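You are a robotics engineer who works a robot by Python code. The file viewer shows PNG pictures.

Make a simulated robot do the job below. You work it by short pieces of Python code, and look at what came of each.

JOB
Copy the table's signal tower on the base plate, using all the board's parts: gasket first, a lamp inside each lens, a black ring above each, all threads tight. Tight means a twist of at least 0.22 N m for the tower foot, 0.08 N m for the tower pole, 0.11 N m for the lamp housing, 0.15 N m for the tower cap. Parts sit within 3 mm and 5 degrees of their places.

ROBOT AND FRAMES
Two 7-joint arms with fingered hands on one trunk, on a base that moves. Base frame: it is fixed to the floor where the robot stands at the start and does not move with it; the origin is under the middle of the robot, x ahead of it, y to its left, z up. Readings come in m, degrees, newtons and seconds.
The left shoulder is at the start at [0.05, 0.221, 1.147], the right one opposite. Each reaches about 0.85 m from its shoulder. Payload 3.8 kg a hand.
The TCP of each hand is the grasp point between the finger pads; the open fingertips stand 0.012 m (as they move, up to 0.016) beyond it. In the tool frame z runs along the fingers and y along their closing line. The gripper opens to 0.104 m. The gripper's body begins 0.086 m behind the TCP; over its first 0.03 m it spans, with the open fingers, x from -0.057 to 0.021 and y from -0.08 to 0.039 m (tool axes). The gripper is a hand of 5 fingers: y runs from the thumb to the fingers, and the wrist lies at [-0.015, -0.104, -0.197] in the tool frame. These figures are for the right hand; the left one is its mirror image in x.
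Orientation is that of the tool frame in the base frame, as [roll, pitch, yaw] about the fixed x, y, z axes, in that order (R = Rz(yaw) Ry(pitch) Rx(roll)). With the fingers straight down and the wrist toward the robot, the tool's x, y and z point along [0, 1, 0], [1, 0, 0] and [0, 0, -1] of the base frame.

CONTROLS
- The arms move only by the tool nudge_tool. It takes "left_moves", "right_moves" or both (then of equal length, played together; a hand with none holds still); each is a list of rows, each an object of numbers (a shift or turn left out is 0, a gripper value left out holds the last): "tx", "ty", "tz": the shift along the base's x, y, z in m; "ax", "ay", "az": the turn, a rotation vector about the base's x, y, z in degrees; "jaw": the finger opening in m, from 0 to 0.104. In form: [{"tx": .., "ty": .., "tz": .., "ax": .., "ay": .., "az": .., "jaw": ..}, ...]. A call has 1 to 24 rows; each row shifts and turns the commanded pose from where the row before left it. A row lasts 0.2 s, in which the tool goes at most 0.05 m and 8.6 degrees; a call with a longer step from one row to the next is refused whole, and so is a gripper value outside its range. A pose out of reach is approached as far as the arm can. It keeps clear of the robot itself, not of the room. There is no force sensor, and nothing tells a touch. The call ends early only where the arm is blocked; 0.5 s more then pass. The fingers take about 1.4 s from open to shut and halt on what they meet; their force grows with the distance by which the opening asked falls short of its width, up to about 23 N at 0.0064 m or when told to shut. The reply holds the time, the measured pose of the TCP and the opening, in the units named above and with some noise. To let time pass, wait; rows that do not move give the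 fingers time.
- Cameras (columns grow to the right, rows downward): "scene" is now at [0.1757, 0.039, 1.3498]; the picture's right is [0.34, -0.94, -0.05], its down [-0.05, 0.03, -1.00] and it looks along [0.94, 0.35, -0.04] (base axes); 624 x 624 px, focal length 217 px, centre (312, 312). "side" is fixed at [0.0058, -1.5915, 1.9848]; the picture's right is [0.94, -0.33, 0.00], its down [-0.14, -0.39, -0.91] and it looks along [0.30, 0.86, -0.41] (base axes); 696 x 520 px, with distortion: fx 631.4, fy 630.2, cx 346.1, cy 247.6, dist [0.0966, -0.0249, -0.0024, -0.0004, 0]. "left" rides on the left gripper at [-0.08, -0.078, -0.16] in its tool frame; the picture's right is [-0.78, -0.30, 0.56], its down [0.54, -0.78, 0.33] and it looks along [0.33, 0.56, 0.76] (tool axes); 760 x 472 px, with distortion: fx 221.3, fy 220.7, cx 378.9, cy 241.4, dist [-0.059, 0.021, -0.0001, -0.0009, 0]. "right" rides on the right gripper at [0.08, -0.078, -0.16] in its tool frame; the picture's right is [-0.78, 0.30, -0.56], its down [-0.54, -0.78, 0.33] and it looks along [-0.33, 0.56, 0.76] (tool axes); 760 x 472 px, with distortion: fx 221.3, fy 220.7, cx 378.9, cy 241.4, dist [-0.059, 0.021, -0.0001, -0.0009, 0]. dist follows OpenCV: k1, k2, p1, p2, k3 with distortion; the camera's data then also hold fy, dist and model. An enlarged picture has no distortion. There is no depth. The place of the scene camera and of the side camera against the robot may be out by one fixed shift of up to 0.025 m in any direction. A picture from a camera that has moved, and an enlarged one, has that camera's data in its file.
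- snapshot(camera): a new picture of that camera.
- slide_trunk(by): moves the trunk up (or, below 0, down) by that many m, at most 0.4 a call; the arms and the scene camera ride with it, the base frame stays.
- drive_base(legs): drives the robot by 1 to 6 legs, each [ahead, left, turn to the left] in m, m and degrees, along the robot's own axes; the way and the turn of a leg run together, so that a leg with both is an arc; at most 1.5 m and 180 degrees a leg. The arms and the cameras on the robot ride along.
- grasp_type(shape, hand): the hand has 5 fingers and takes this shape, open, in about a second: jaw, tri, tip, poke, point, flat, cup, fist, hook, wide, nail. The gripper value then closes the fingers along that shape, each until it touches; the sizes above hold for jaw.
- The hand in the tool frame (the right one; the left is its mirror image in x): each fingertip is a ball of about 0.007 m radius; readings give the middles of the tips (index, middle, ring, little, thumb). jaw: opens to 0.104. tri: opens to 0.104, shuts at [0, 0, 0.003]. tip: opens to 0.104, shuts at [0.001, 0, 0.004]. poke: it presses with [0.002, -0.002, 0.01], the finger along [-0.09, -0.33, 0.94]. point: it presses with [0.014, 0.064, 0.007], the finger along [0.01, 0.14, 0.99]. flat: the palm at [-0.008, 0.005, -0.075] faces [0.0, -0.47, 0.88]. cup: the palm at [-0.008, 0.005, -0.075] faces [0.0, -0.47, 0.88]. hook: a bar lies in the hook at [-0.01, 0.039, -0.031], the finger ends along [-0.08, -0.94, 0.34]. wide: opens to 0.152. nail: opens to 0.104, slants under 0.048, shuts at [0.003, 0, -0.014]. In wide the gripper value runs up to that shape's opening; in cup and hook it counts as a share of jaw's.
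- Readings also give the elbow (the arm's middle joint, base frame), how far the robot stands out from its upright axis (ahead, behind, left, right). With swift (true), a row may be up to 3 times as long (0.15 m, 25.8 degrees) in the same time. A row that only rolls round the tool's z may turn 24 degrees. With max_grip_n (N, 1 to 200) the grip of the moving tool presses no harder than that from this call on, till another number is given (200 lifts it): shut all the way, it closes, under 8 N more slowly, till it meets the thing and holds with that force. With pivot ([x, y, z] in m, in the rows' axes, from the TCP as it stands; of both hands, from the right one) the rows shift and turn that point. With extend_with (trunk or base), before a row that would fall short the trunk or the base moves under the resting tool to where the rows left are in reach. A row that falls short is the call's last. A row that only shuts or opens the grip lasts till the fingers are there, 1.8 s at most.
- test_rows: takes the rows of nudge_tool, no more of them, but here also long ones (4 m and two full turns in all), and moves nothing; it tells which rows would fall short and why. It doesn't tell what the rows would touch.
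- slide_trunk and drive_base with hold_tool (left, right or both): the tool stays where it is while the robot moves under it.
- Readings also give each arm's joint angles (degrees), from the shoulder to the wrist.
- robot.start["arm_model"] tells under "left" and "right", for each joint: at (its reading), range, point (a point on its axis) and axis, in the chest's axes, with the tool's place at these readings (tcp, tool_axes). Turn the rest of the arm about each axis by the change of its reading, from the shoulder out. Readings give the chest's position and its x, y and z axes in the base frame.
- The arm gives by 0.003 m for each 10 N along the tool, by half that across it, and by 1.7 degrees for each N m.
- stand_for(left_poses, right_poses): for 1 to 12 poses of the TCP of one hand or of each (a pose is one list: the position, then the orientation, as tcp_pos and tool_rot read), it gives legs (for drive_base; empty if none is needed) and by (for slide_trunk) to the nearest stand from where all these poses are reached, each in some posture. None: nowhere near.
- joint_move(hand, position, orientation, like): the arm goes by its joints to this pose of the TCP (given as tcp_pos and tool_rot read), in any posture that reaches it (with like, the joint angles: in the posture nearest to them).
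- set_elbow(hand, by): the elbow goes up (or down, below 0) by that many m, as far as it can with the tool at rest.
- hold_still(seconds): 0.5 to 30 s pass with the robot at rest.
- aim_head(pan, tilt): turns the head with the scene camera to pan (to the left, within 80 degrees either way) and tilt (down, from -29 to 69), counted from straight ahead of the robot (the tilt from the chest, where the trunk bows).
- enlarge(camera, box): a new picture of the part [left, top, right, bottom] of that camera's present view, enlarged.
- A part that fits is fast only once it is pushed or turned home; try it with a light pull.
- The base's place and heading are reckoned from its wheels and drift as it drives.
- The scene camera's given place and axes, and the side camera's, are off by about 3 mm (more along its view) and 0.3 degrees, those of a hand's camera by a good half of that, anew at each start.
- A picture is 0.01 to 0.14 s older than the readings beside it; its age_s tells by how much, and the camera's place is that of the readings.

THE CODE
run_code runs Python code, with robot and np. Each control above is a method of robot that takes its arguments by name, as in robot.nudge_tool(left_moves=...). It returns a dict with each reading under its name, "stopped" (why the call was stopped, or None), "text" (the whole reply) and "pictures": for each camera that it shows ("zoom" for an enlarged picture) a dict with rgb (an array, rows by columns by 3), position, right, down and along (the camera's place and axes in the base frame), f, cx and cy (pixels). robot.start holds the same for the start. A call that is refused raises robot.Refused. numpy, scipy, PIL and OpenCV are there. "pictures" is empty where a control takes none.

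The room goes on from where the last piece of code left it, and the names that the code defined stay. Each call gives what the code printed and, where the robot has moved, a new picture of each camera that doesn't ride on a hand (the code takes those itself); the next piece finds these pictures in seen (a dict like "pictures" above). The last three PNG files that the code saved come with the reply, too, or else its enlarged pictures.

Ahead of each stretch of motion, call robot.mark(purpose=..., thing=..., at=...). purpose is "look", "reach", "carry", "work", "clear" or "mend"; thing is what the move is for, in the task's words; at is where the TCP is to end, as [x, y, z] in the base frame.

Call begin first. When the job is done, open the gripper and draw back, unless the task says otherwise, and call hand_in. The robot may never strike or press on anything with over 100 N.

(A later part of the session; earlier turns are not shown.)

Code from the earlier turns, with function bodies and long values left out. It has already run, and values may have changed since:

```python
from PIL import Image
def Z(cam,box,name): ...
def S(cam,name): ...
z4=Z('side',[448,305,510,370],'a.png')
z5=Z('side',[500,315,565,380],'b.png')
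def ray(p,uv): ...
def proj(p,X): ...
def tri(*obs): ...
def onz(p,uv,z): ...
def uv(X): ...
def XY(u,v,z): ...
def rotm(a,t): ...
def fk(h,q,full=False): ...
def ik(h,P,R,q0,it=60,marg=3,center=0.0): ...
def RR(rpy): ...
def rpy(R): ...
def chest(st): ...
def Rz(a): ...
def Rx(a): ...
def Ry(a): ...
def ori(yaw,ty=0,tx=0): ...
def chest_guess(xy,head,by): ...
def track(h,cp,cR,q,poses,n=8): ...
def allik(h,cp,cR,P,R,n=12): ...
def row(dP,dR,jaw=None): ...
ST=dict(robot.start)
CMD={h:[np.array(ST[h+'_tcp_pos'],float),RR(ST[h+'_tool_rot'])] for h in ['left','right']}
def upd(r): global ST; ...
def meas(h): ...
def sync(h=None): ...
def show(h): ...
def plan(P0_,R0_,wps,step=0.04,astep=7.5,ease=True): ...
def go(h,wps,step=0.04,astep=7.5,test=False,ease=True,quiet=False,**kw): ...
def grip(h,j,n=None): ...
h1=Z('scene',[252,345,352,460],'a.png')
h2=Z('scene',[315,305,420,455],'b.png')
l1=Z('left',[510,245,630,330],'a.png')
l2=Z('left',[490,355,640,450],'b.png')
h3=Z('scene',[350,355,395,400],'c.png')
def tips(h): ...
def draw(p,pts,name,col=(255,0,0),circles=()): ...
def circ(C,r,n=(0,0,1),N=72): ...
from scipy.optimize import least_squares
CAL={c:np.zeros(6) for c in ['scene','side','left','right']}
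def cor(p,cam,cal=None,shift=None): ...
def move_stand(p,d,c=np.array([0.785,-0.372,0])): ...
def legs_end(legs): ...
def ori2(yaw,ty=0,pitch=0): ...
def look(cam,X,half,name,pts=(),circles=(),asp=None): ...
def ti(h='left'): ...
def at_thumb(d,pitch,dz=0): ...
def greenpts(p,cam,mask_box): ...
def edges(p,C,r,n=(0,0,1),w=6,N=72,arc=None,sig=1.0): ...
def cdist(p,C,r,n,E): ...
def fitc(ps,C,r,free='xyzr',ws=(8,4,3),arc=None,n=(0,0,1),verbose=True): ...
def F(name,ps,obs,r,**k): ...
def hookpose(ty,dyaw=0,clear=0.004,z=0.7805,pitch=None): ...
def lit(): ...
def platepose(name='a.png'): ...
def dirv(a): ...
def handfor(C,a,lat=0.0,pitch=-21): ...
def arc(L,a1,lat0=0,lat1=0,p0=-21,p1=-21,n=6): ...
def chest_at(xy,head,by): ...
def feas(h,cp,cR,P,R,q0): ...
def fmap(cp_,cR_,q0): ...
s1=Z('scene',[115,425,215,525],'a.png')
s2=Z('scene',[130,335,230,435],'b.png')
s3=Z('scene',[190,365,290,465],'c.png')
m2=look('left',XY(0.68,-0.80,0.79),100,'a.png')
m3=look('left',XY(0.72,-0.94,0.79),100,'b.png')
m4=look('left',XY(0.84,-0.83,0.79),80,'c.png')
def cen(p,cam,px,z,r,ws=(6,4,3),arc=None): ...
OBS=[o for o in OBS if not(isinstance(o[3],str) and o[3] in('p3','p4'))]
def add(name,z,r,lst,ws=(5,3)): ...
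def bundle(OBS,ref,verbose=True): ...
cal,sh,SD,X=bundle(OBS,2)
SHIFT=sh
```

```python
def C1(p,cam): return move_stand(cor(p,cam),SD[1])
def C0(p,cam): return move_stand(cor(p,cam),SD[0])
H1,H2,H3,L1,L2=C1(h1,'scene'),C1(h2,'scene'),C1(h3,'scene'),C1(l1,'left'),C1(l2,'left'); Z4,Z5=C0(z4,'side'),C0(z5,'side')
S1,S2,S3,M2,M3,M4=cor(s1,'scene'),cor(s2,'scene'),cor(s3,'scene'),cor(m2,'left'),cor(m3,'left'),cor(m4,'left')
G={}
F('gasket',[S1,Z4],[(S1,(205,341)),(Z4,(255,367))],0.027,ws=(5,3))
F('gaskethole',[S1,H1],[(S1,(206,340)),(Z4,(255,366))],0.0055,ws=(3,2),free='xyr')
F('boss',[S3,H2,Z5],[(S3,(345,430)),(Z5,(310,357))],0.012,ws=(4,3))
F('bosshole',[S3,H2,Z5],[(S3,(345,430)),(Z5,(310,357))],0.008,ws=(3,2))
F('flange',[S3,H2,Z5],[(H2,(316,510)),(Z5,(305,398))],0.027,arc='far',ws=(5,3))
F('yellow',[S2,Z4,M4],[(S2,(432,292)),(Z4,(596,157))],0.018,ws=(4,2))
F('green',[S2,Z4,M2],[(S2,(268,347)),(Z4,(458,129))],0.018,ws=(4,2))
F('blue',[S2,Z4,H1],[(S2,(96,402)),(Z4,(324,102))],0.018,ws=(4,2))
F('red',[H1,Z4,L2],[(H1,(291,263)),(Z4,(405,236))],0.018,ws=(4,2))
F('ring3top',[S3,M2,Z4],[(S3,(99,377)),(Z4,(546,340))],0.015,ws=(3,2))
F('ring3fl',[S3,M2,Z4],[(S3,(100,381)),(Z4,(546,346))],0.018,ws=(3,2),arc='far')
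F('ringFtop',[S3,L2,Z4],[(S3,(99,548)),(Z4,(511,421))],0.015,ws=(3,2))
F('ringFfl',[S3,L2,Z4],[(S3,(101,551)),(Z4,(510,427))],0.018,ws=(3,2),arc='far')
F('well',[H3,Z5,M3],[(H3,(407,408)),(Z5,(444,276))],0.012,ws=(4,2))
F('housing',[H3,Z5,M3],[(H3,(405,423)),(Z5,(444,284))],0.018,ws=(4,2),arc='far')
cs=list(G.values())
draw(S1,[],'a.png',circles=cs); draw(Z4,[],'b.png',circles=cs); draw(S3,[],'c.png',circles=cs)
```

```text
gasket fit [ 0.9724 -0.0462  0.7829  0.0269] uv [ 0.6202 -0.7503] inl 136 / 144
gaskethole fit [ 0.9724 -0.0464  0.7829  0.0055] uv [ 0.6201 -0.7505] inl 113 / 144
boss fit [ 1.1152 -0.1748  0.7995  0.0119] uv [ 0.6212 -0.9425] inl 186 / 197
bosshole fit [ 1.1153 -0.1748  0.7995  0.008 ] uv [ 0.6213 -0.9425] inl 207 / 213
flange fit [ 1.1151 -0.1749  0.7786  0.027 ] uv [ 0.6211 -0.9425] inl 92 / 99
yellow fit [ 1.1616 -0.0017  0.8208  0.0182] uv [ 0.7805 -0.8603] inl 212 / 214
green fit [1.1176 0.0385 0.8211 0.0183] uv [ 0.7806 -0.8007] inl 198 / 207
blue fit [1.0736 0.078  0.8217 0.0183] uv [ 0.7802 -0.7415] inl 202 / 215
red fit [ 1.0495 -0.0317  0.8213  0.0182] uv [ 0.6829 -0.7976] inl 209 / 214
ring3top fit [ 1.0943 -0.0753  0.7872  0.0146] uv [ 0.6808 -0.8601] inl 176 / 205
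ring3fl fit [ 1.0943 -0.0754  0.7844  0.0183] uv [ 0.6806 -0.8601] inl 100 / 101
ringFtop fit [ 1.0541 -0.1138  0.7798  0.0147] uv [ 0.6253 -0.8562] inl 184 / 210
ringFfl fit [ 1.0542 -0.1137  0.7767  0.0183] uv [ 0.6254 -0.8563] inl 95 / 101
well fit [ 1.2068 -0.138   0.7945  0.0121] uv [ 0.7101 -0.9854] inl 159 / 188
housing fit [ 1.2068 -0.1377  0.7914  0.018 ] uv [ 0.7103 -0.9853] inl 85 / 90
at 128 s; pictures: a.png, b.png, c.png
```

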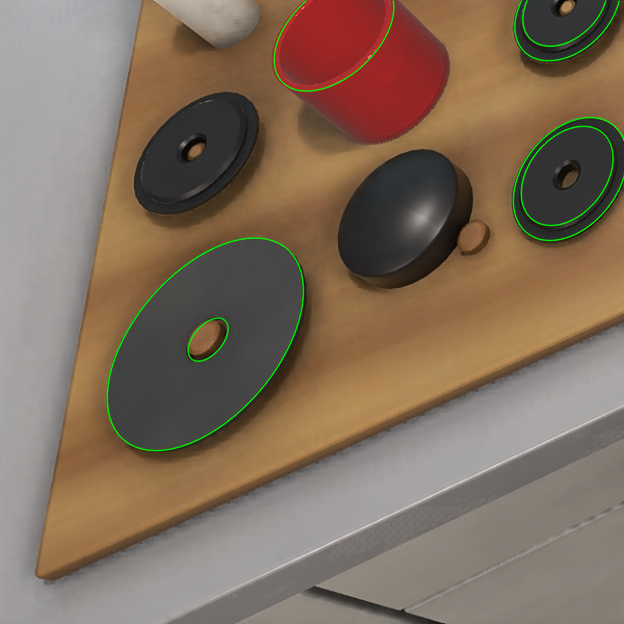

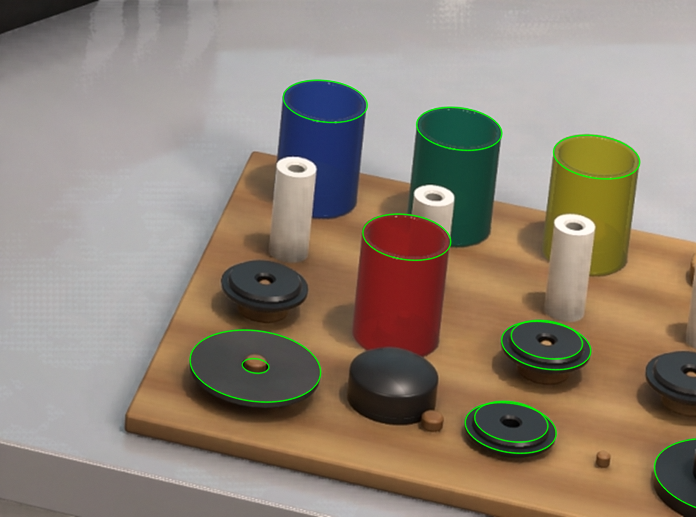

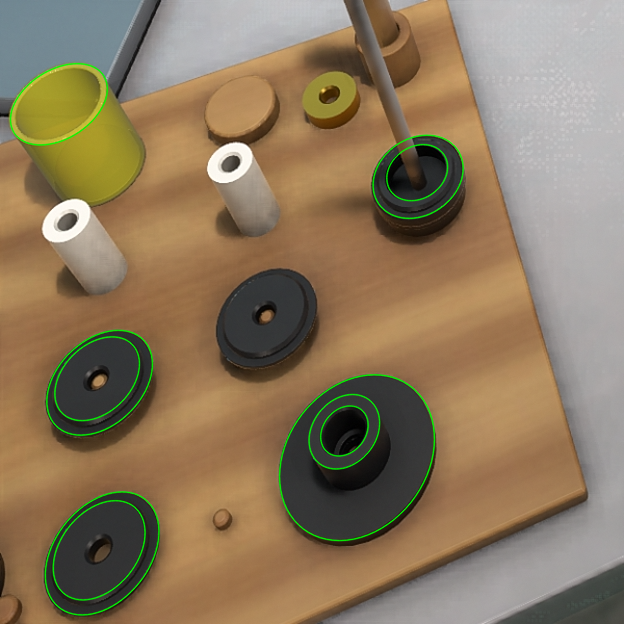

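```python
capc,_=tri((S1,(400,214)),(Z4,(393,375))); print('cap',uv(capc))
PARTS={ 'gasket':(G['gasket'][0][:2],0.027,0.772,0.785),'foot':(G['boss'][0][:2],0.027,0.772,0.7786),'boss':(G['boss'][0][:2],0.012,0.772,0.7995),
 'cap':(capc[:2],0.018,0.772,0.791),'ringF':(G['ringFtop'][0][:2],0.0183,0.772,0.780),'ring1':(X['p5'][:2],0.0183,0.772,0.7872),'ring3':(X['p8'][:2],0.0183,0.772,0.7872),'ring4':(X['peg4'][:2],0.0183,0.772,0.7872),
 'brass':(X['brass'][:2],0.0115,0.772,0.780),'housing':(G['well'][0][:2],0.018,0.772,0.7945),'rod':(G['well'][0][:2],0.003,0.772,1.009),'pole':(X['pole'][:2],0.007,0.772,0.945),
 'holder':(X['pole'][:2],0.0125,0.772,0.797),'disc':(XY(0.7805,-0.9203,0)[:2],0.0145,0.772,0.778),'peg7':(X['p7'][:2],0.0045,0.772,0.777),'peg6':(X['p6'][:2],0.003,0.772,0.776)}
for k in ['yellow','green','blue','red']: PARTS[k]=(G[k][0][:2],0.0183,0.772,0.821)
for k in ['L1','L2','L3','L4']: PARTS[k]=(X[k][:2],0.0085,0.772,0.815)
XP=dict(X); studP=X['stud'].copy()
def handmodel(shape,w):
    h=(w+0.0165)/2; S_=[]; a=np.radians(np.clip(35-0.68*(h*1000-8),-5,35))
    def chain(p,segs):
        out=[(np.array(p),segs[0])]
        for d,r in segs[1:]:
            p0,r0=out[-1]; p1=p0+np.array(d); out+=[((p0+p1)/2,min(r0,r)*0.9),(p1,r)]
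        return out
    for x in ([0] if shape=='tip' else [-0.009,0.009]):
        b=a-np.radians(15); S_+=chain((x,h,0.004),[0.007,(0.019*np.array([0,np.sin(a),-np.cos(a)]),0.0105),(0.026*np.array([-0.1,np.sin(b),-np.cos(b)]),0.0115)])
        S_+=[((S_[-1][0]+np.array([x-0.008,0.036,-0.088]))/2,0.011),(np.array([x-0.008,0.036,-0.088]),0.014)]
    b=a-np.radians(18); S_+=chain((0,-h,0.003),[0.008,(0.021*np.array([0,-np.sin(a*0.85),-np.cos(a*0.85)]),0.012),(0.033*np.array([-0.05,-np.sin(b),-np.cos(b)]),0.014)])
    S_+=[(np.array([-0.005,-0.028,-0.075]),0.02)]
    cur=[(0.026,-0.003,-0.037,.0105),(0.028,0.022,-0.035,.0115),(0.039,-0.002,-0.044,.0095),(0.041,0.022,-0.040,.0095),(0.043,0.03,-0.08,.016),(0.03,-0.02,-0.1,0.027)]
    if shape=='tip': cur+=[(0.0095,-0.003,-0.029,.0105),(0.011,0.024,-0.028,.0115)]
    S_+=[(np.array(c[:3]),c[3]) for c in cur]+[(np.array([0.0,0.0,-0.10]),0.025),(np.array([0.015,-0.05,-0.13]),0.04),(np.array([0.015,-0.104,-0.197]),0.062),(np.array([-0.085,-0.085,-0.17]),0.032)]
    return np.array([s[0] for s in S_]),np.array([s[1] for s in S_])
def clear(P,R,shape,w,skip=(),parts=None):
    C,r=handmodel(shape,w); C=P+C@R.T; out=[]
    for k,(c,rad,z0,z1) in (parts or PARTS).items():
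        if k in skip: continue
        dr=np.maximum(np.linalg.norm(C[:,:2]-c,axis=1)-rad,0); dz=np.maximum(np.maximum(C[:,2]-z1,z0-C[:,2]),0)
        d=np.hypot(dr,dz)-r; out.append((round(float(d.min())*1000,1),k,int(d.argmin())))
    lo=C[:,2]-r-0.772; out.append((round(float(lo[1:].min())*1000,1),'board',int(lo.argmin())))
    return sorted(out)[:3]
def yawR(rel,ty=0,pitch=0): return ori2(47.7+rel,ty,pitch)
Cg=G['gasket'][0]
for y in [-100,-110,-120,-130,-140,-150]:
    R=yawR(y); P=np.r_[Cg[:2],0.783]-R@[0,0,0.004]; rows,_=plan(*CMD['left'],[(P+[0,0,0.07],R),(P,R)],step=0.05)
    print(y,clear(P,R,'tri',0.064,['gasket']),robot.test_rows(left_moves=rows)['text'].split('\n')[0][:100])
```

```text
cap [ 0.6327 -0.8057  0.7846]
-100 [(-7.0, 'cap', 7), (4.0, 'board', 0), (5.4, 'red', 23)] every row is in reach
-110 [(-2.1, 'cap', 7), (4.0, 'board', 0), (7.3, 'red', 23)] every row is in reach
-120 [(4.0, 'board', 0), (4.5, 'cap', 7), (12.0, 'red', 23)] every row is in reach
-130 [(4.0, 'board', 0), (11.6, 'cap', 7), (13.9, 'red', 22)] every row is in reach
-140 [(4.0, 'board', 0), (7.4, 'ring1', 14), (14.9, 'red', 22)] every row is in reach
-150 [(1.3, 'ring1', 14), (4.0, 'board', 0), (17.9, 'red', 22)] every row is in reach
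at 128 s; pictures: scene, side
```

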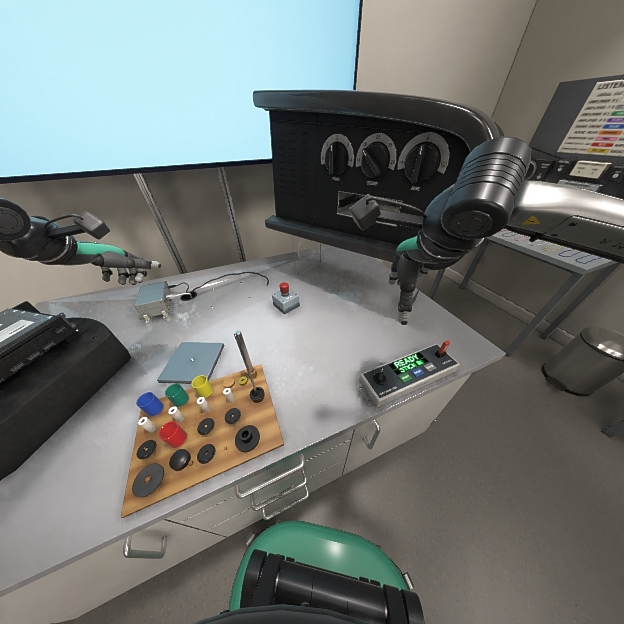

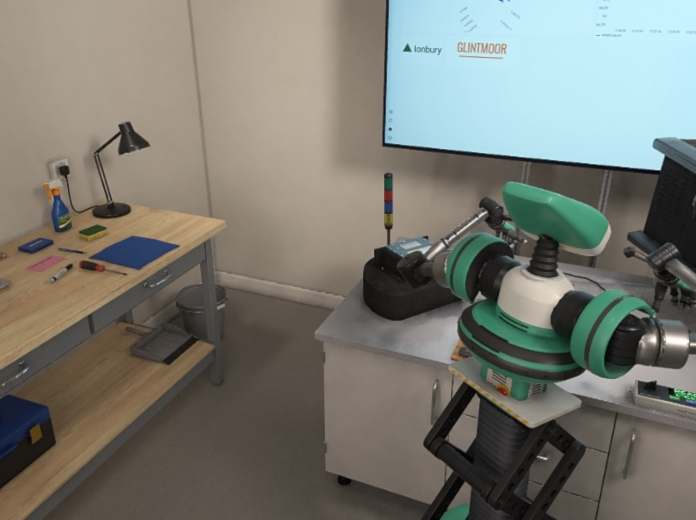

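```python
robot.mark(purpose='reach',thing='gasket',at=[float(Cg[0]),float(Cg[1]),0.787])
r=upd(robot.grasp_type(shape='tri',hand='left'))
Rg=yawR(-128); TP=np.array([-0.0003,-0.001,0.004]); Pg=np.r_[Cg[:2],0.783]-Rg@TP
go('left',[(Pg+[0.03,0.035,0.11],yawR(-105),0.066),(Pg+[0,0,0.022],Rg)]); print(ST['left_fingertips'],uv(np.array(ST['left_elbow'])))
def see(cam,C,r,half,name,free='xy',ws=(14,7,3),arc=None,extra=(),n=(0,0,1)):
    z=look(cam,C,half,None); q=cor(z,cam); C2,r2=fitc(q,C,r,free=free,ws=ws,arc=arc,n=n)
    if name: draw(q,list(tips('left'))+[C2],name,circles=[(C2,r2,n)]+list(extra))
    return C2,q
Cm,q=see('left',Cg,0.0269,70,'a.png'); P,R=meas('left'); print('in tool',R.T@(Cm-P),'shift',Cm-Cg)
hk=look('scene',Cg,45,'b.png',list(tips('left')))
```

```text
left t 132.8 P [ 0.9741 -0.0472  0.8084] dP(mm) [ 1.3 -0.  -0.6] dR [ 0.08  0.12 -0.1 ] gap 0.065 q [-38.3, 35.9, 35.3, 119.8, 84.5, -98.2, -98.9] el [0.6724, -0.0843, 1.0186]
[[-0.0084, 0.0398, 0.0038], [0.0096, 0.0403, 0.0039], [0.025, -0.0072, -0.0558], [0.0357, -0.0079, -0.0617], [-0.0007, -0.0407, 0.003]] [ 0.3902 -0.5541  1.0186]
fit [ 0.9707 -0.0468  0.7829  0.0269] uv [ 0.6187 -0.7495] inl 63 / 71
in tool [-0.0032 -0.0009  0.0255] shift [-0.0017 -0.0006  0.    ]
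at 133 s; pictures: scene, side, a.png, b.png
```

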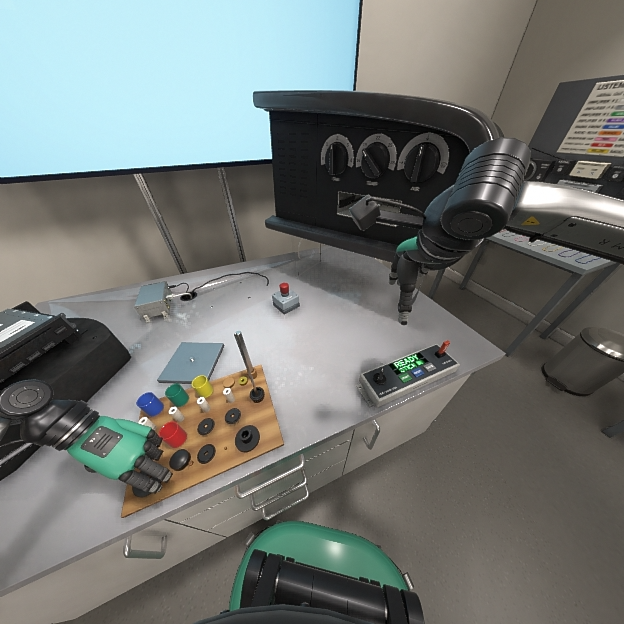

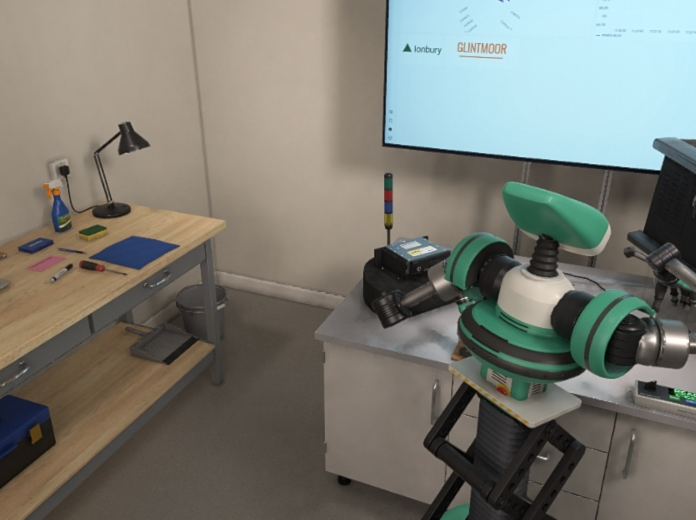

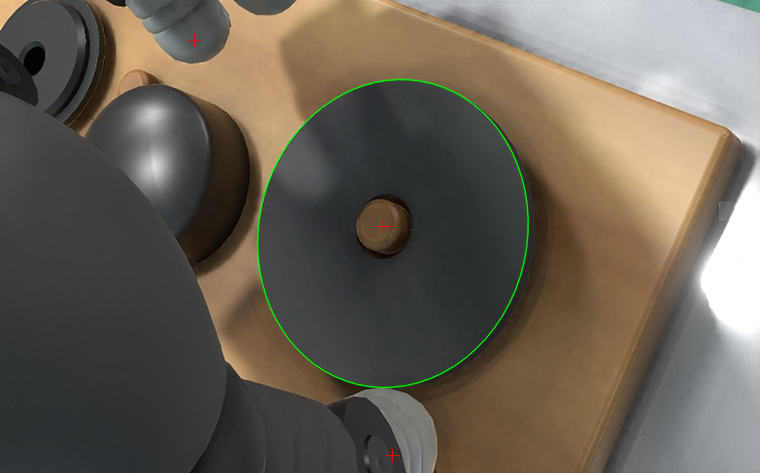

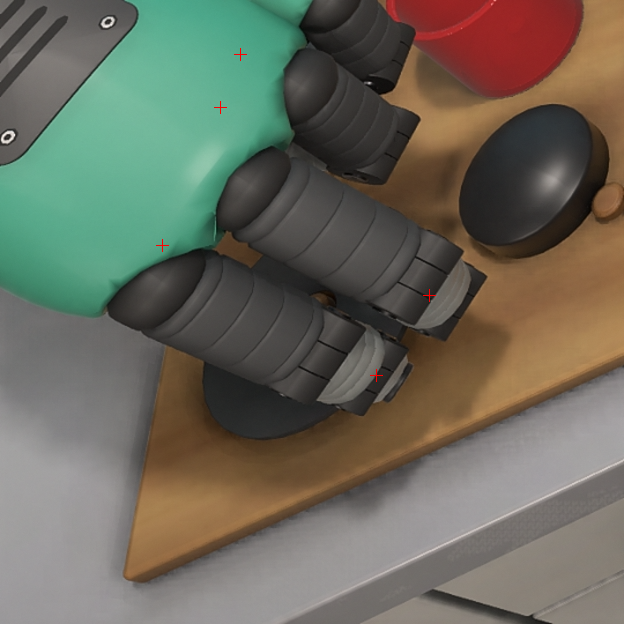

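```python
def aim(Xm,off,R=None):
    """commanded position that brings the tool point off onto Xm, by a shift from the measured pose"""
    P,Rm=meas('left'); Pc,Rc=CMD['left']; X0=P+Rm@off
    if R is None: return Pc+(Xm-X0)
    return Pc+Rc@off+(Xm-X0)-R@off
Pd=aim(Cm,np.array([0.0003,-0.0008,0.0032]))
go('left',[(Pd+[0,0,0.012],Rg),(Pd,Rg)],step=0.012)
grip('left',0.04,n=6)
Cm,q=see('left',Cm,0.0269,60,'a.png'); P,R=meas('left'); print('in tool',R.T@(Cm-P))
```

```text
left t 133.7 P [ 0.9693 -0.0487  0.7868] dP(mm) [ 0.  -1.1  0.1] dR [-0.13  0.18 -0.1 ] gap 0.065 q [-38.6, 35.1, 33.2, 117.3, 82.7, -96.1, -101.7] el [0.6781, -0.0878, 1.0182]
left t 134.9 P [ 0.9702 -0.0492  0.7875] dP(mm) [ 0.9 -1.6  0.8] dR [-0.03  0.2  -0.1 ] gap 0.0435 q [-38.6, 35.1, 33.3, 117.5, 82.6, -96.1, -101.6] el [0.6781, -0.0878, 1.0182]
tips [[-0.0087, 0.0277, 0.0032], [0.0098, 0.0288, 0.0043], [0.025, -0.0072, -0.0611], [0.0356, -0.007, -0.0666], [-0.0001, -0.0302, 0.0029]]
fit [ 0.9709 -0.0482  0.7829  0.0269] uv [ 0.6178 -0.7505] inl 26 / 45
in tool [ 0.0009 -0.0009  0.0046]
at 135 s; pictures: scene, side, a.png
```

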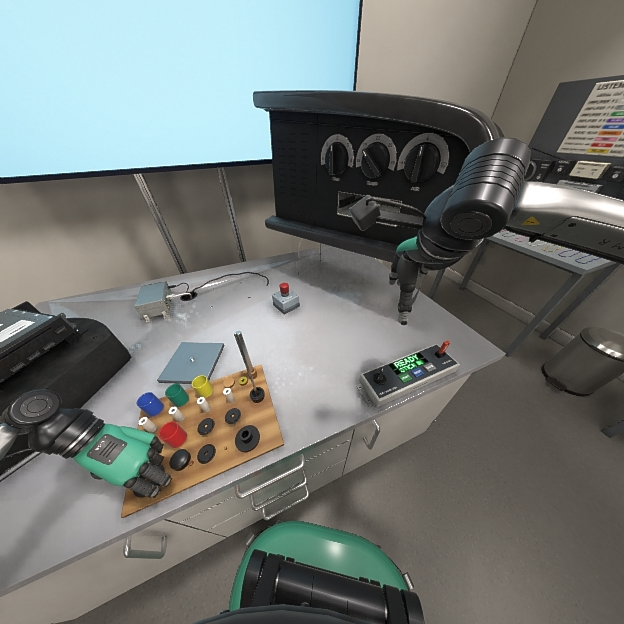

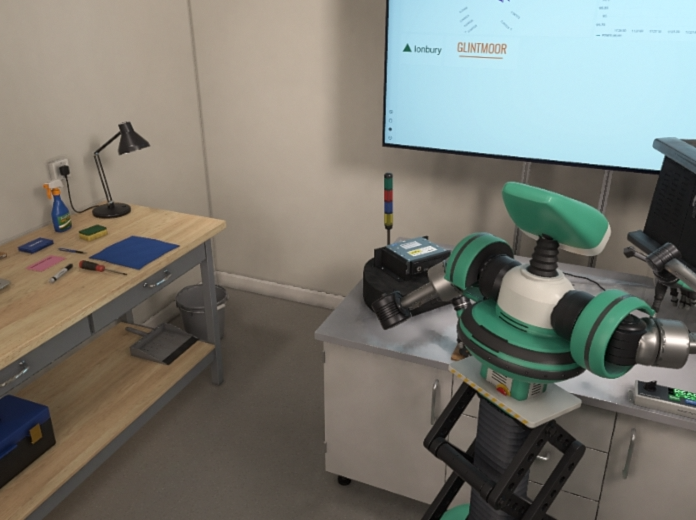

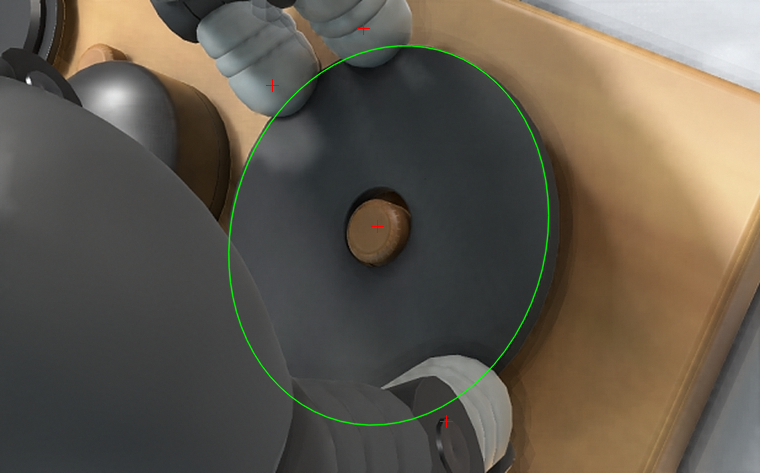

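```python
robot.mark(purpose='carry',thing='gasket',at=[float(studP[0]),float(studP[1]),0.787])
P0_=CMD['left'][0]
go('left',[(P0_+[0,0,0.008],Rg),(P0_+[0,0,0.03],Rg)],step=0.01); print(ST['left_fingertips'])
P,R=meas('left'); Ch=P+R@[0.0009,-0.0009,0.0046]
Ch,q=see('left',Ch,0.0269,60,'a.png',free='xyz'); print('in tool',R.T@(Ch-P))
hk=look('scene',Ch,45,'b.png',list(tips('left')),circles=[(Ch,0.0269)])
```

```text
left t 136.4 P [ 0.9694 -0.048   0.8171] dP(mm) [ 0.1 -0.4  0.4] dR [-0.03  0.2  -0.1 ] gap 0.0387 q [-39.4, 35.5, 37.1, 121.0, 85.4, -99.1, -98.6] el [0.6711, -0.0857, 1.0245]
[[-0.0099, 0.0251, 0.0043], [0.0091, 0.0267, 0.0038], [0.0248, -0.0059, -0.0588], [0.0364, -0.0078, -0.0657], [-0.0006, -0.0271, 0.0032]]
fit [ 0.97   -0.0466  0.8128  0.0269] uv [ 0.6184 -0.7488] inl 10 / 24
in tool [ 0.0008 -0.0013  0.0043]
at 136 s; pictures: scene, side, a.png, b.png
```

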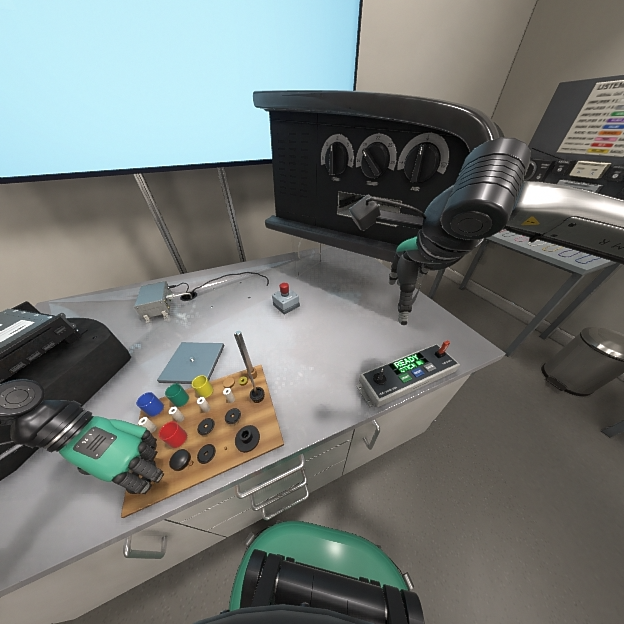

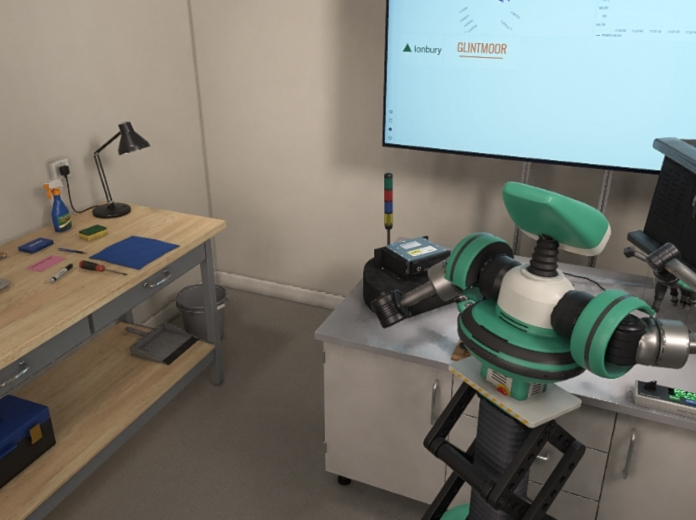

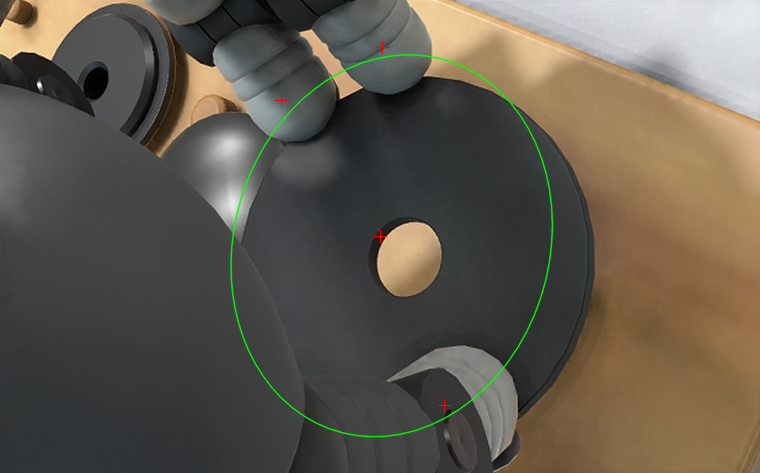

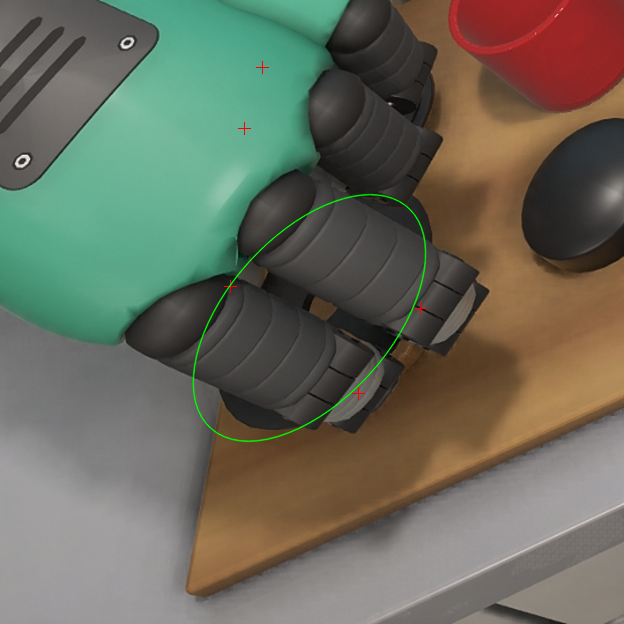

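```python
def fitpose(obs,C,n=(0,0,1),ws=(10,5,3),fixn=False,fixz=None,verbose=True,prior=None):
    """obs: list of (picture, radius, offset along axis, arc); fits centre and axis"""
    n=np.array(n,float); x=np.r_[C,n[0]/n[2],n[1]/n[2]]; idx=[0,1]+([] if fixz else [2])+([] if fixn else [3,4])
    def un(x): n=np.array([x[3],x[4],1.]); return x[:3],n/np.linalg.norm(n)
    for w in ws:
        C,n=un(x); Es=[edges(p,C+o*n,r,n,w,arc=a) for p,r,o,a in obs]
        def fr(y):
            z=x.copy(); z[idx]=y; C,n=un(z); return np.concatenate([cdist(p,C+o*n,r,n,E) for (p,r,o,a),E in zip(obs,Es) if len(E)])
        s=least_squares(fr,x[idx],x_scale=np.array([1e-3]*3+[.03]*2)[idx],loss='cauchy',f_scale=0.7); x[idx]=s.x
    C,n=un(x)
    if verbose: print('pose',C,'tilt(deg) x,y',np.degrees(n[:2]).round(1),'inl',int((np.abs(s.fun)<1).sum()),'/',len(s.fun))
    return C,n
def fitpts(p,groups,C,n=(0,0,1)):
    x=np.r_[C,n[0]/n[2],n[1]/n[2]]
    def un(x): n=np.array([x[3],x[4],1.]); return x[:3],n/np.linalg.norm(n)
    s=least_squares(lambda x:np.concatenate([cdist(p,un(x)[0]+o*un(x)[1],r,un(x)[1],np.array(E,float)) for r,o,E in groups]),x,x_scale=[1e-3]*3+[.03]*2)
    print('res',np.abs(s.fun).max().round(1)); return un(s.x)
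C_,n_=fitpts(q,[(0.0269,0,[(440,77),(500,96),(560,165),(586,270),(560,365),(525,408),(243,235),(262,178),(350,95)]),(0.0055,0,[(368,258),(410,216),(441,252),(403,296)])],Ch+[0,0,-0.004])
C_,n_=fitpose([(q,0.0269,0,None),(q,0.0055,0,None)],C_,n_,ws=(4,3))
print('in tool',R.T@(C_-P),R.T@n_); draw(q,list(tips('left')),'a.png',circles=[(C_,0.0269,n_),(C_,0.0055,n_),(C_-0.002*n_,0.0055,n_)])
sk=look('side',C_,30,'b.png',list(tips('left')),circles=[(C_,0.0269,n_)])
```

```text
res 3.4
pose [ 0.9698 -0.0447  0.8067] tilt(deg) x,y [-8.8  5.8] inl 67 / 116
in tool [ 0.001  -0.0032  0.0104] [-0.1383 -0.1254 -0.9824]
at 136 s; pictures: a.png, b.png
```

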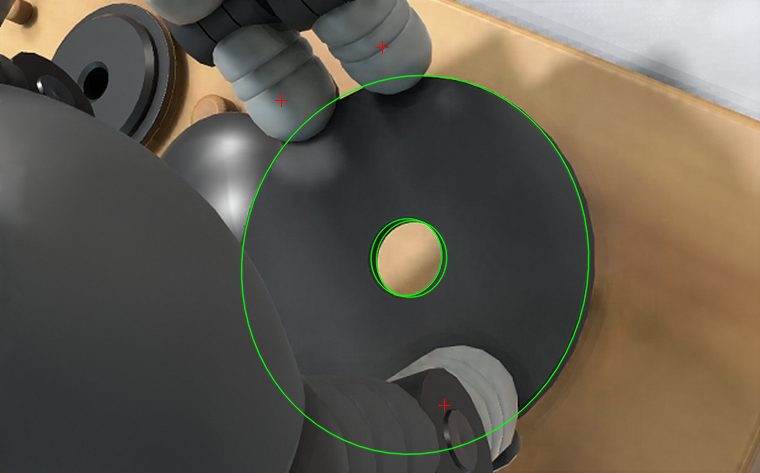

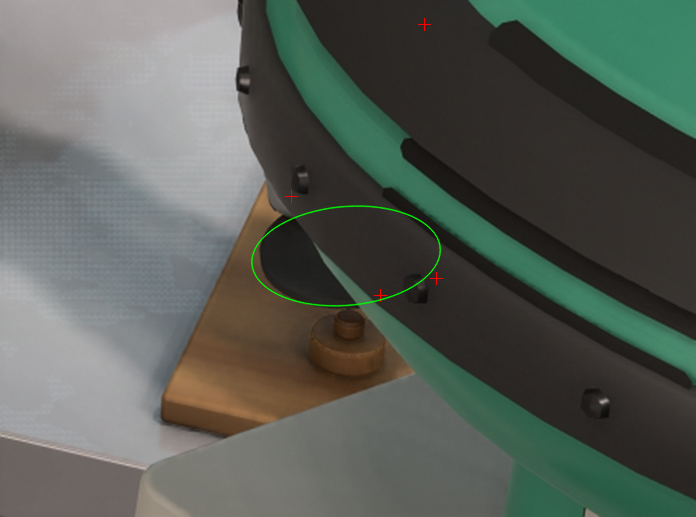

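```python
GO=np.array([0.001,-0.003,0.009])
Rp=yawR(-85); Pp=studP+[0,0,0.014]-Rp@GO
P=CMD['left'][0]
go('left',[(np.r_[P[:2]+[0.0,0.012],0.852],Rg),(XY(0.76,-0.74,0.858),yawR(-105)),(XY(0.88,-0.81,0.845),Rp),(Pp,Rp)],step=0.022,astep=5); print(ST['left_fingertips'],uv(np.array(ST['left_elbow'])))
P,R=meas('left'); C_=P+R@GO
ql=cor(look('left',C_,60,'a.png',list(tips('left'))+[studP],circles=[(C_,0.0269)]),'left')
qs=cor(look('scene',C_,22,'b.png',list(tips('left'))+[studP],circles=[(C_,0.0269)]),'scene')
qd=cor(look('side',C_,22,'c.png',list(tips('left'))+[studP],circles=[(C_,0.0269)]),'side')
```

```text
left t 140.6 P [1.2229 0.1099 0.8069] dP(mm) [ 0.8  2.  -2.2] dR [ 0.18  0.24 -0.4 ] gap 0.0402 q [19.6, 49.3, -1.1, 70.5, 81.9, -76.9, -70.4] el [0.874, 0.0069, 1.0228]
[[-0.0096, 0.0269, 0.004], [0.0094, 0.027, 0.0029], [0.0249, -0.0074, -0.0551], [0.0366, -0.0095, -0.0619], [-0.0002, -0.0281, 0.0036]] [ 0.5933 -0.6418  1.0228]
at 141 s; pictures: scene, side, a.png, b.png, c.png
```

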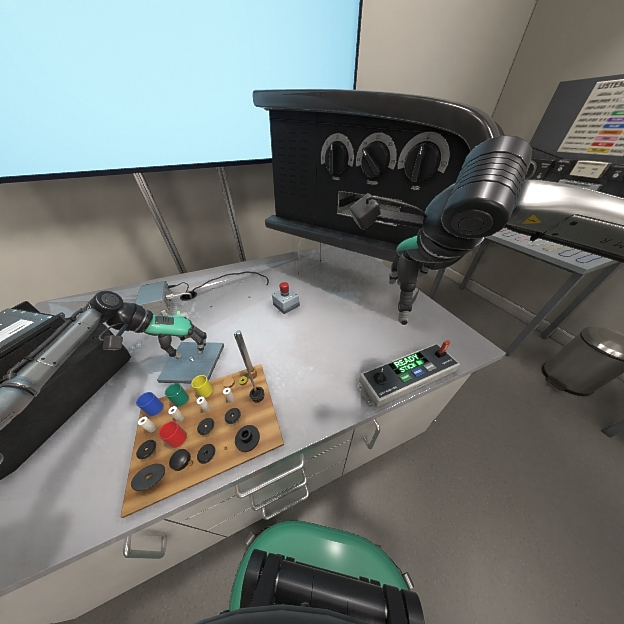

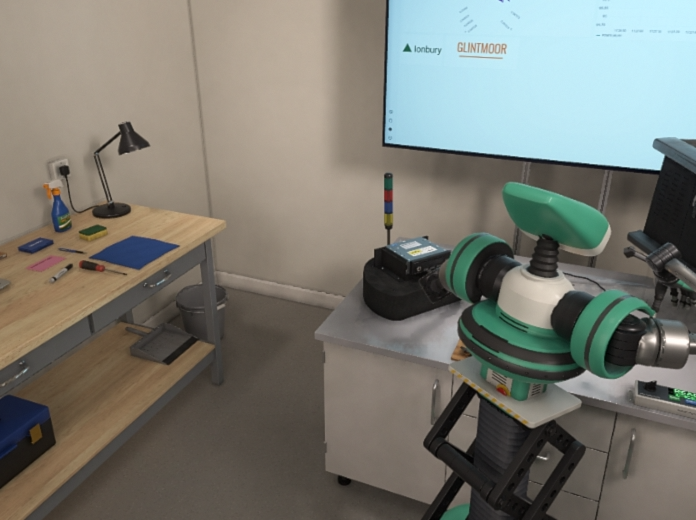

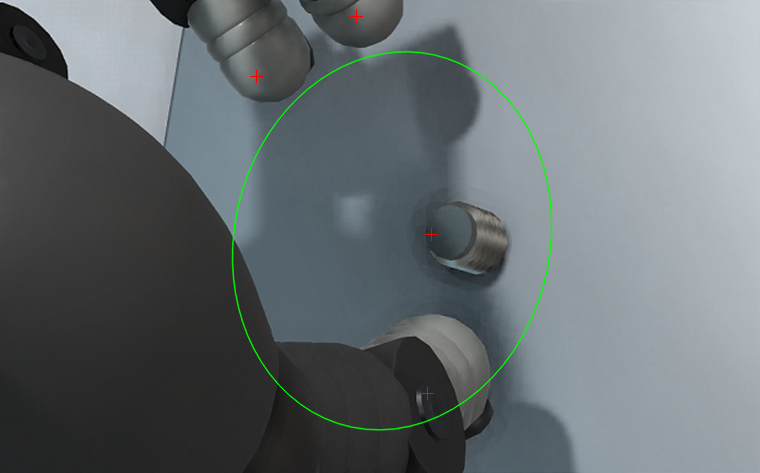

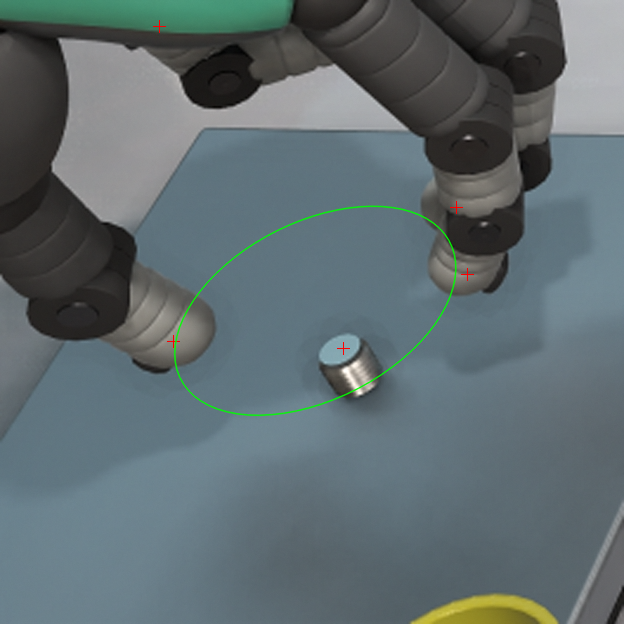

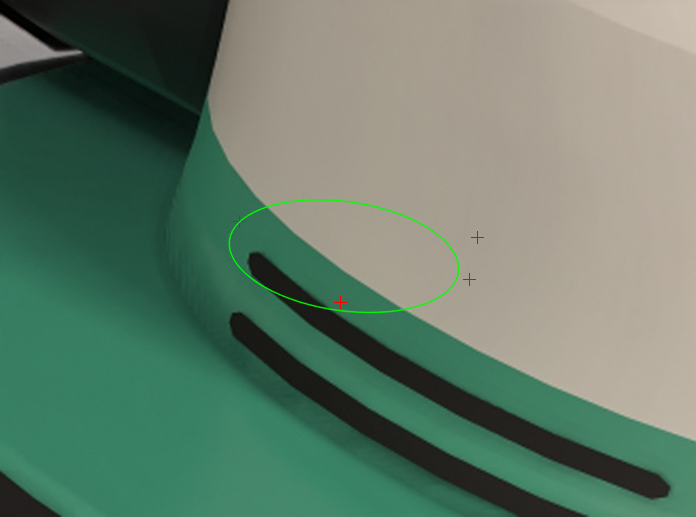

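```python
s1=look('scene',Cg,35,'a.png',[Cg],circles=[(Cg,0.0269)]); S1=cor(s1,'scene')
P,R=meas('left'); Pc,Rc=CMD['left']
St,_=fitc(ql,onz(ql,(452,231),0.786),0.0039,free='xyr',ws=(4,2)); a=proj(ql,St); St2,_=fitc(qs,onz(qs,(340,350),0.786),0.0039,free='xyr',ws=(4,2)); b=proj(qs,St2)
Xs,e=tri((ql,a),(qs,b)); print('stud by both',Xs,e,'survey',studP)
for nm,pa,pb,i in [('thumb',(432,375),(182,328),4),('index',(357,0),(463,262),0)]:
    Xt,e=tri((ql,pa),(qs,pb)); print(nm,Xt,e,'FK',tips('left')[i],'tool',R.T@(Xt-P),ST['left_fingertips'][i])
cp,cR=chest(ST); Pf,Rf=fk('left',ST['left_joint angles']); print('cmd',Pc,'read',P,'joints',cp+cR@Pf)
lt=look('left',P+R@[0,0,0.004],75,'b.png',list(tips('left')))
```

```text
fit [1.2173 0.1088 0.786  0.0042] uv [ 0.8998 -0.8272] inl 54 / 65
fit [1.2199 0.1109 0.786  0.0039] uv [ 0.903  -0.8276] inl 72 / 72
stud by both [1.2181 0.109  0.7871] [0.0012, 0.0012] survey [1.2203 0.1105 0.7861]
thumb [1.2012 0.1245 0.8059] [0.0014, 0.0014] FK [1.2005 0.1269 0.8034] tool [-0.0017 -0.0261  0.0012] [-0.0002, -0.0281, 0.0036]
index [1.2372 0.084  0.8072] [0.001, 0.001] FK [1.2383 0.0859 0.8028] tool [-0.0118  0.0271 -0.0005] [-0.0096, 0.0269, 0.004]
cmd [1.2221 0.1079 0.8091] read [1.2229 0.1099 0.8069] joints [1.223  0.1097 0.8085]
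at 141 s; pictures: a.png, b.png
```

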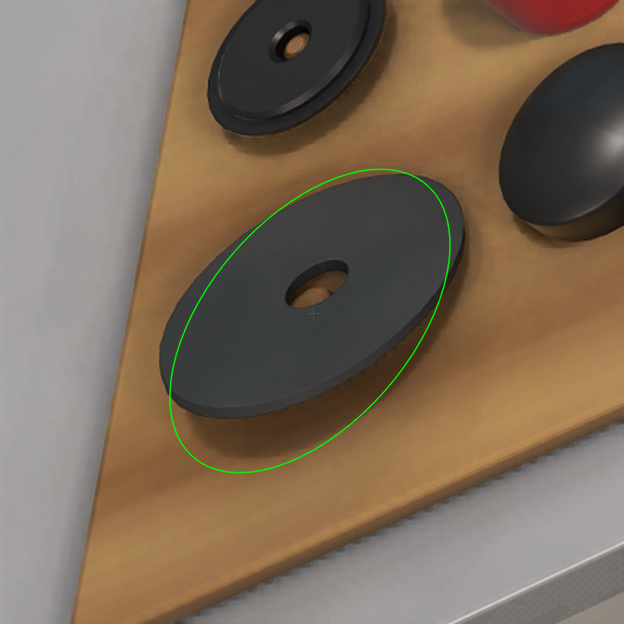

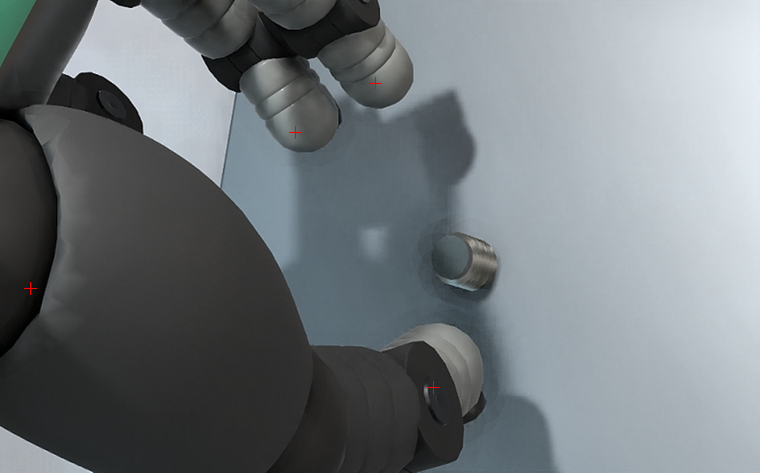

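```python
def camA(p): 
    A=np.array([p['right'],p['down'],p['along']],float).T; u_,_,vt=np.linalg.svd(A); return u_@vt
A=camA(lt); print('cam in tool by reading',R.T@(lt['position']-P),'by cmd',Rc.T@(lt['position']-Pc)); print((R.T@A).T,'\n',(Rc.T@A).T)
p0_=robot.start['pictures']['left']; Ps,Rs_=np.array(robot.start['left_tcp_pos']),RR(robot.start['left_tool_rot']); print('start',Rs_.T@(p0_['position']-Ps),(Rs_.T@camA(p0_)).T)
for k in range(4):
    r=upd(robot.hold_still(seconds=0.5)) if k==0 else r
    if k==0:
        s=robot.snapshot(camera='left')['pictures']['left']; P,R=meas('left'); print(P,s['position'],R.T@(s['position']-P),ST['left_joint angles'])
```

```text
cam in tool by reading [-0.0812 -0.0778 -0.1618] by cmd [-0.0785 -0.0781 -0.16  ]
[[-0.7767 -0.2956  0.5562]
 [ 0.5342 -0.777   0.333 ]
 [ 0.3338  0.5557  0.7614]] 
 [[-0.7746 -0.3039  0.5547]
 [ 0.5396 -0.775   0.3289]
 [ 0.3299  0.5541  0.7643]]
start [-0.0793 -0.0783 -0.1601] [[-0.7743 -0.2972  0.5587]
 [ 0.5366 -0.7764  0.3306]
 [ 0.3355  0.5558  0.7606]]
[1.2228 0.1097 0.8069] [1.1122 0.0924 0.9691] [-0.0813 -0.0778 -0.1618] [19.5, 49.3, -1.0, 70.7, 81.9, -76.8, -70.3]
at 141 s; pictures: scene, side
```

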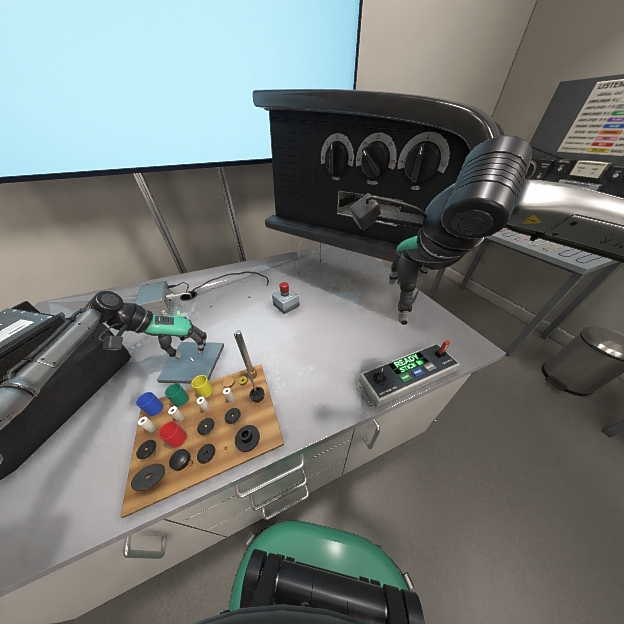

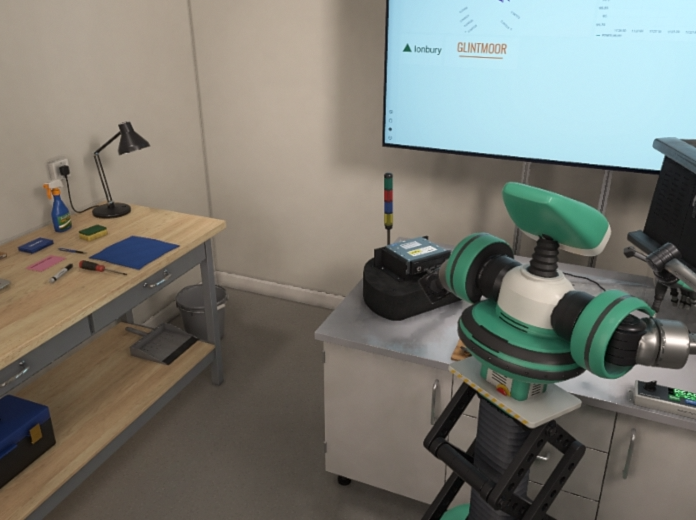

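```python
C_,n_=fitpts(S1,[(0.0269,0,[(160,355),(185,280),(250,215),(330,180),(410,174),(464,215),(440,290),(350,360),(215,408),(172,392)]),(0.0055,0,[(286,297),(315,267),(348,267),(320,298)])],Cg+[0,0,0.004])
C_,n_=fitpose([(S1,0.0269,0,'far'),(S1,0.0055,0,'far')],C_,n_,ws=(3,2)); print(uv(C_-Cg),uv(n_)); draw(S1,[],'a.png',circles=[(C_,0.0269,n_),(C_,0.0055,n_),(C_-0.003*n_,0.0269,n_)])
# nominal camera in the tool frame
A0=np.array([[-0.7755,-0.2965,0.5575],[0.5355,-0.7765,0.332],[0.3345,0.5558,0.761]]).T; u_,_,vt=np.linalg.svd(A0); A0=u_@vt; c0=np.array([-0.08,-0.078,-0.16])
def toolpose(p):
    R=camA(p)@A0.T; return np.array(p['position'])-R@c0,R
def fitball(q,X,r,ws=(12,5,3),side=None):
    """centre pixel and radius of a fingertip's silhouette"""
    n=np.array(q['position'])-X; d=np.linalg.norm(n); n/=d; C=X.copy(); a=np.cross(n,[0,0,1]); a/=np.linalg.norm(a); b=np.cross(n,a)
    for w in ws:
        E=edges(q,C,r,n,w,N=90) if False else None
    return None
Pt,Rt=toolpose(lt); T=np.array(ST['left_fingertips']); print('tool by camera',Pt,rpy(Rt),'read',meas('left')[0],ST['left_tool_rot'])
im=cor(lt,'left'); pts=Pt+T@Rt.T
cs=[(x,0.007,np.array(im['position'])-x) for x in pts[[0,1,4]]]
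draw(im,list(pts),'b.png',circles=cs)
hs=cor(look('scene',Pt,20,None),'scene'); draw(hs,list(pts),'c.png',circles=[(x,0.007,np.array(hs['position'])-x) for x in pts[[0,1,4]]]+[(studP,0.0039)])
```

```text
res 6.4
pose [ 0.9772 -0.0496  0.7938] tilt(deg) x,y [27.9  5.1] inl 49 / 52
[ 0.0007 -0.0059  0.0109] [ 0.3943 -0.3     0.8686]
tool by camera [1.2222 0.1087 0.8086] [-179.7127    0.0943   52.3587] read [1.2228 0.1097 0.8069] [-179.7, 0.0, 52.3]
at 141 s; pictures: a.png, b.png, c.png
```

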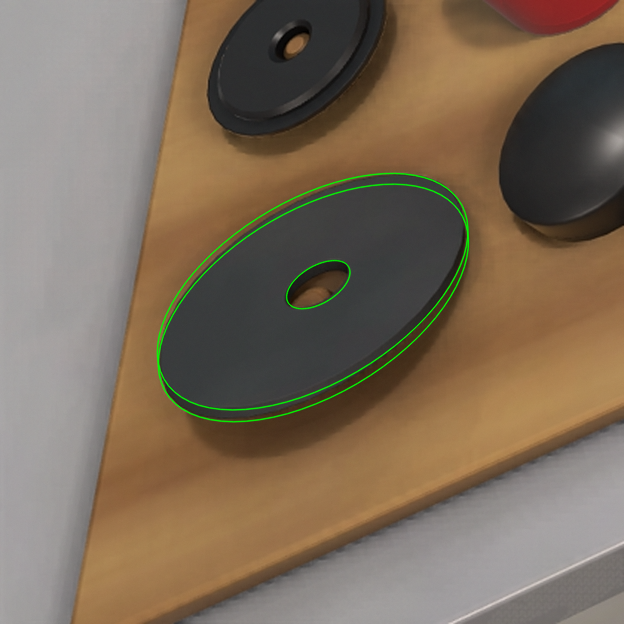

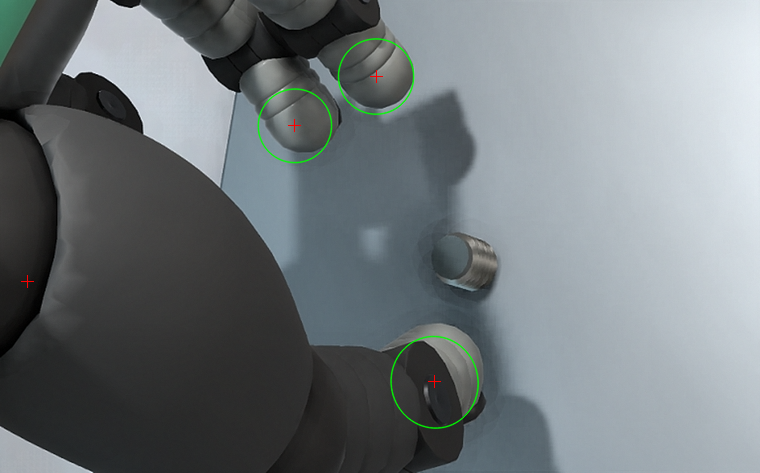

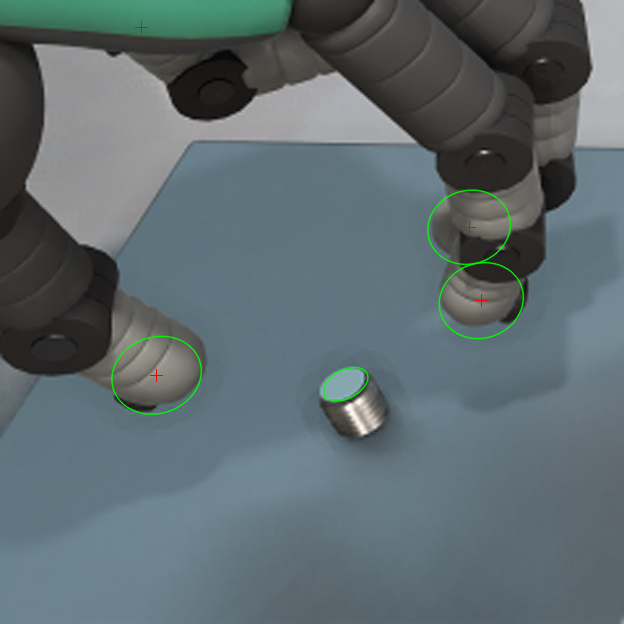

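```python
la=look('left',pts[0]*0.5+pts[1]*0.5,25,'a.png',list(pts)); lb=look('left',pts[4],25,'b.png',list(pts)); lc=Z('left',[300,130,560,440],'c.png')
```

```text
at 141 s; pictures: a.png, b.png, c.png
```

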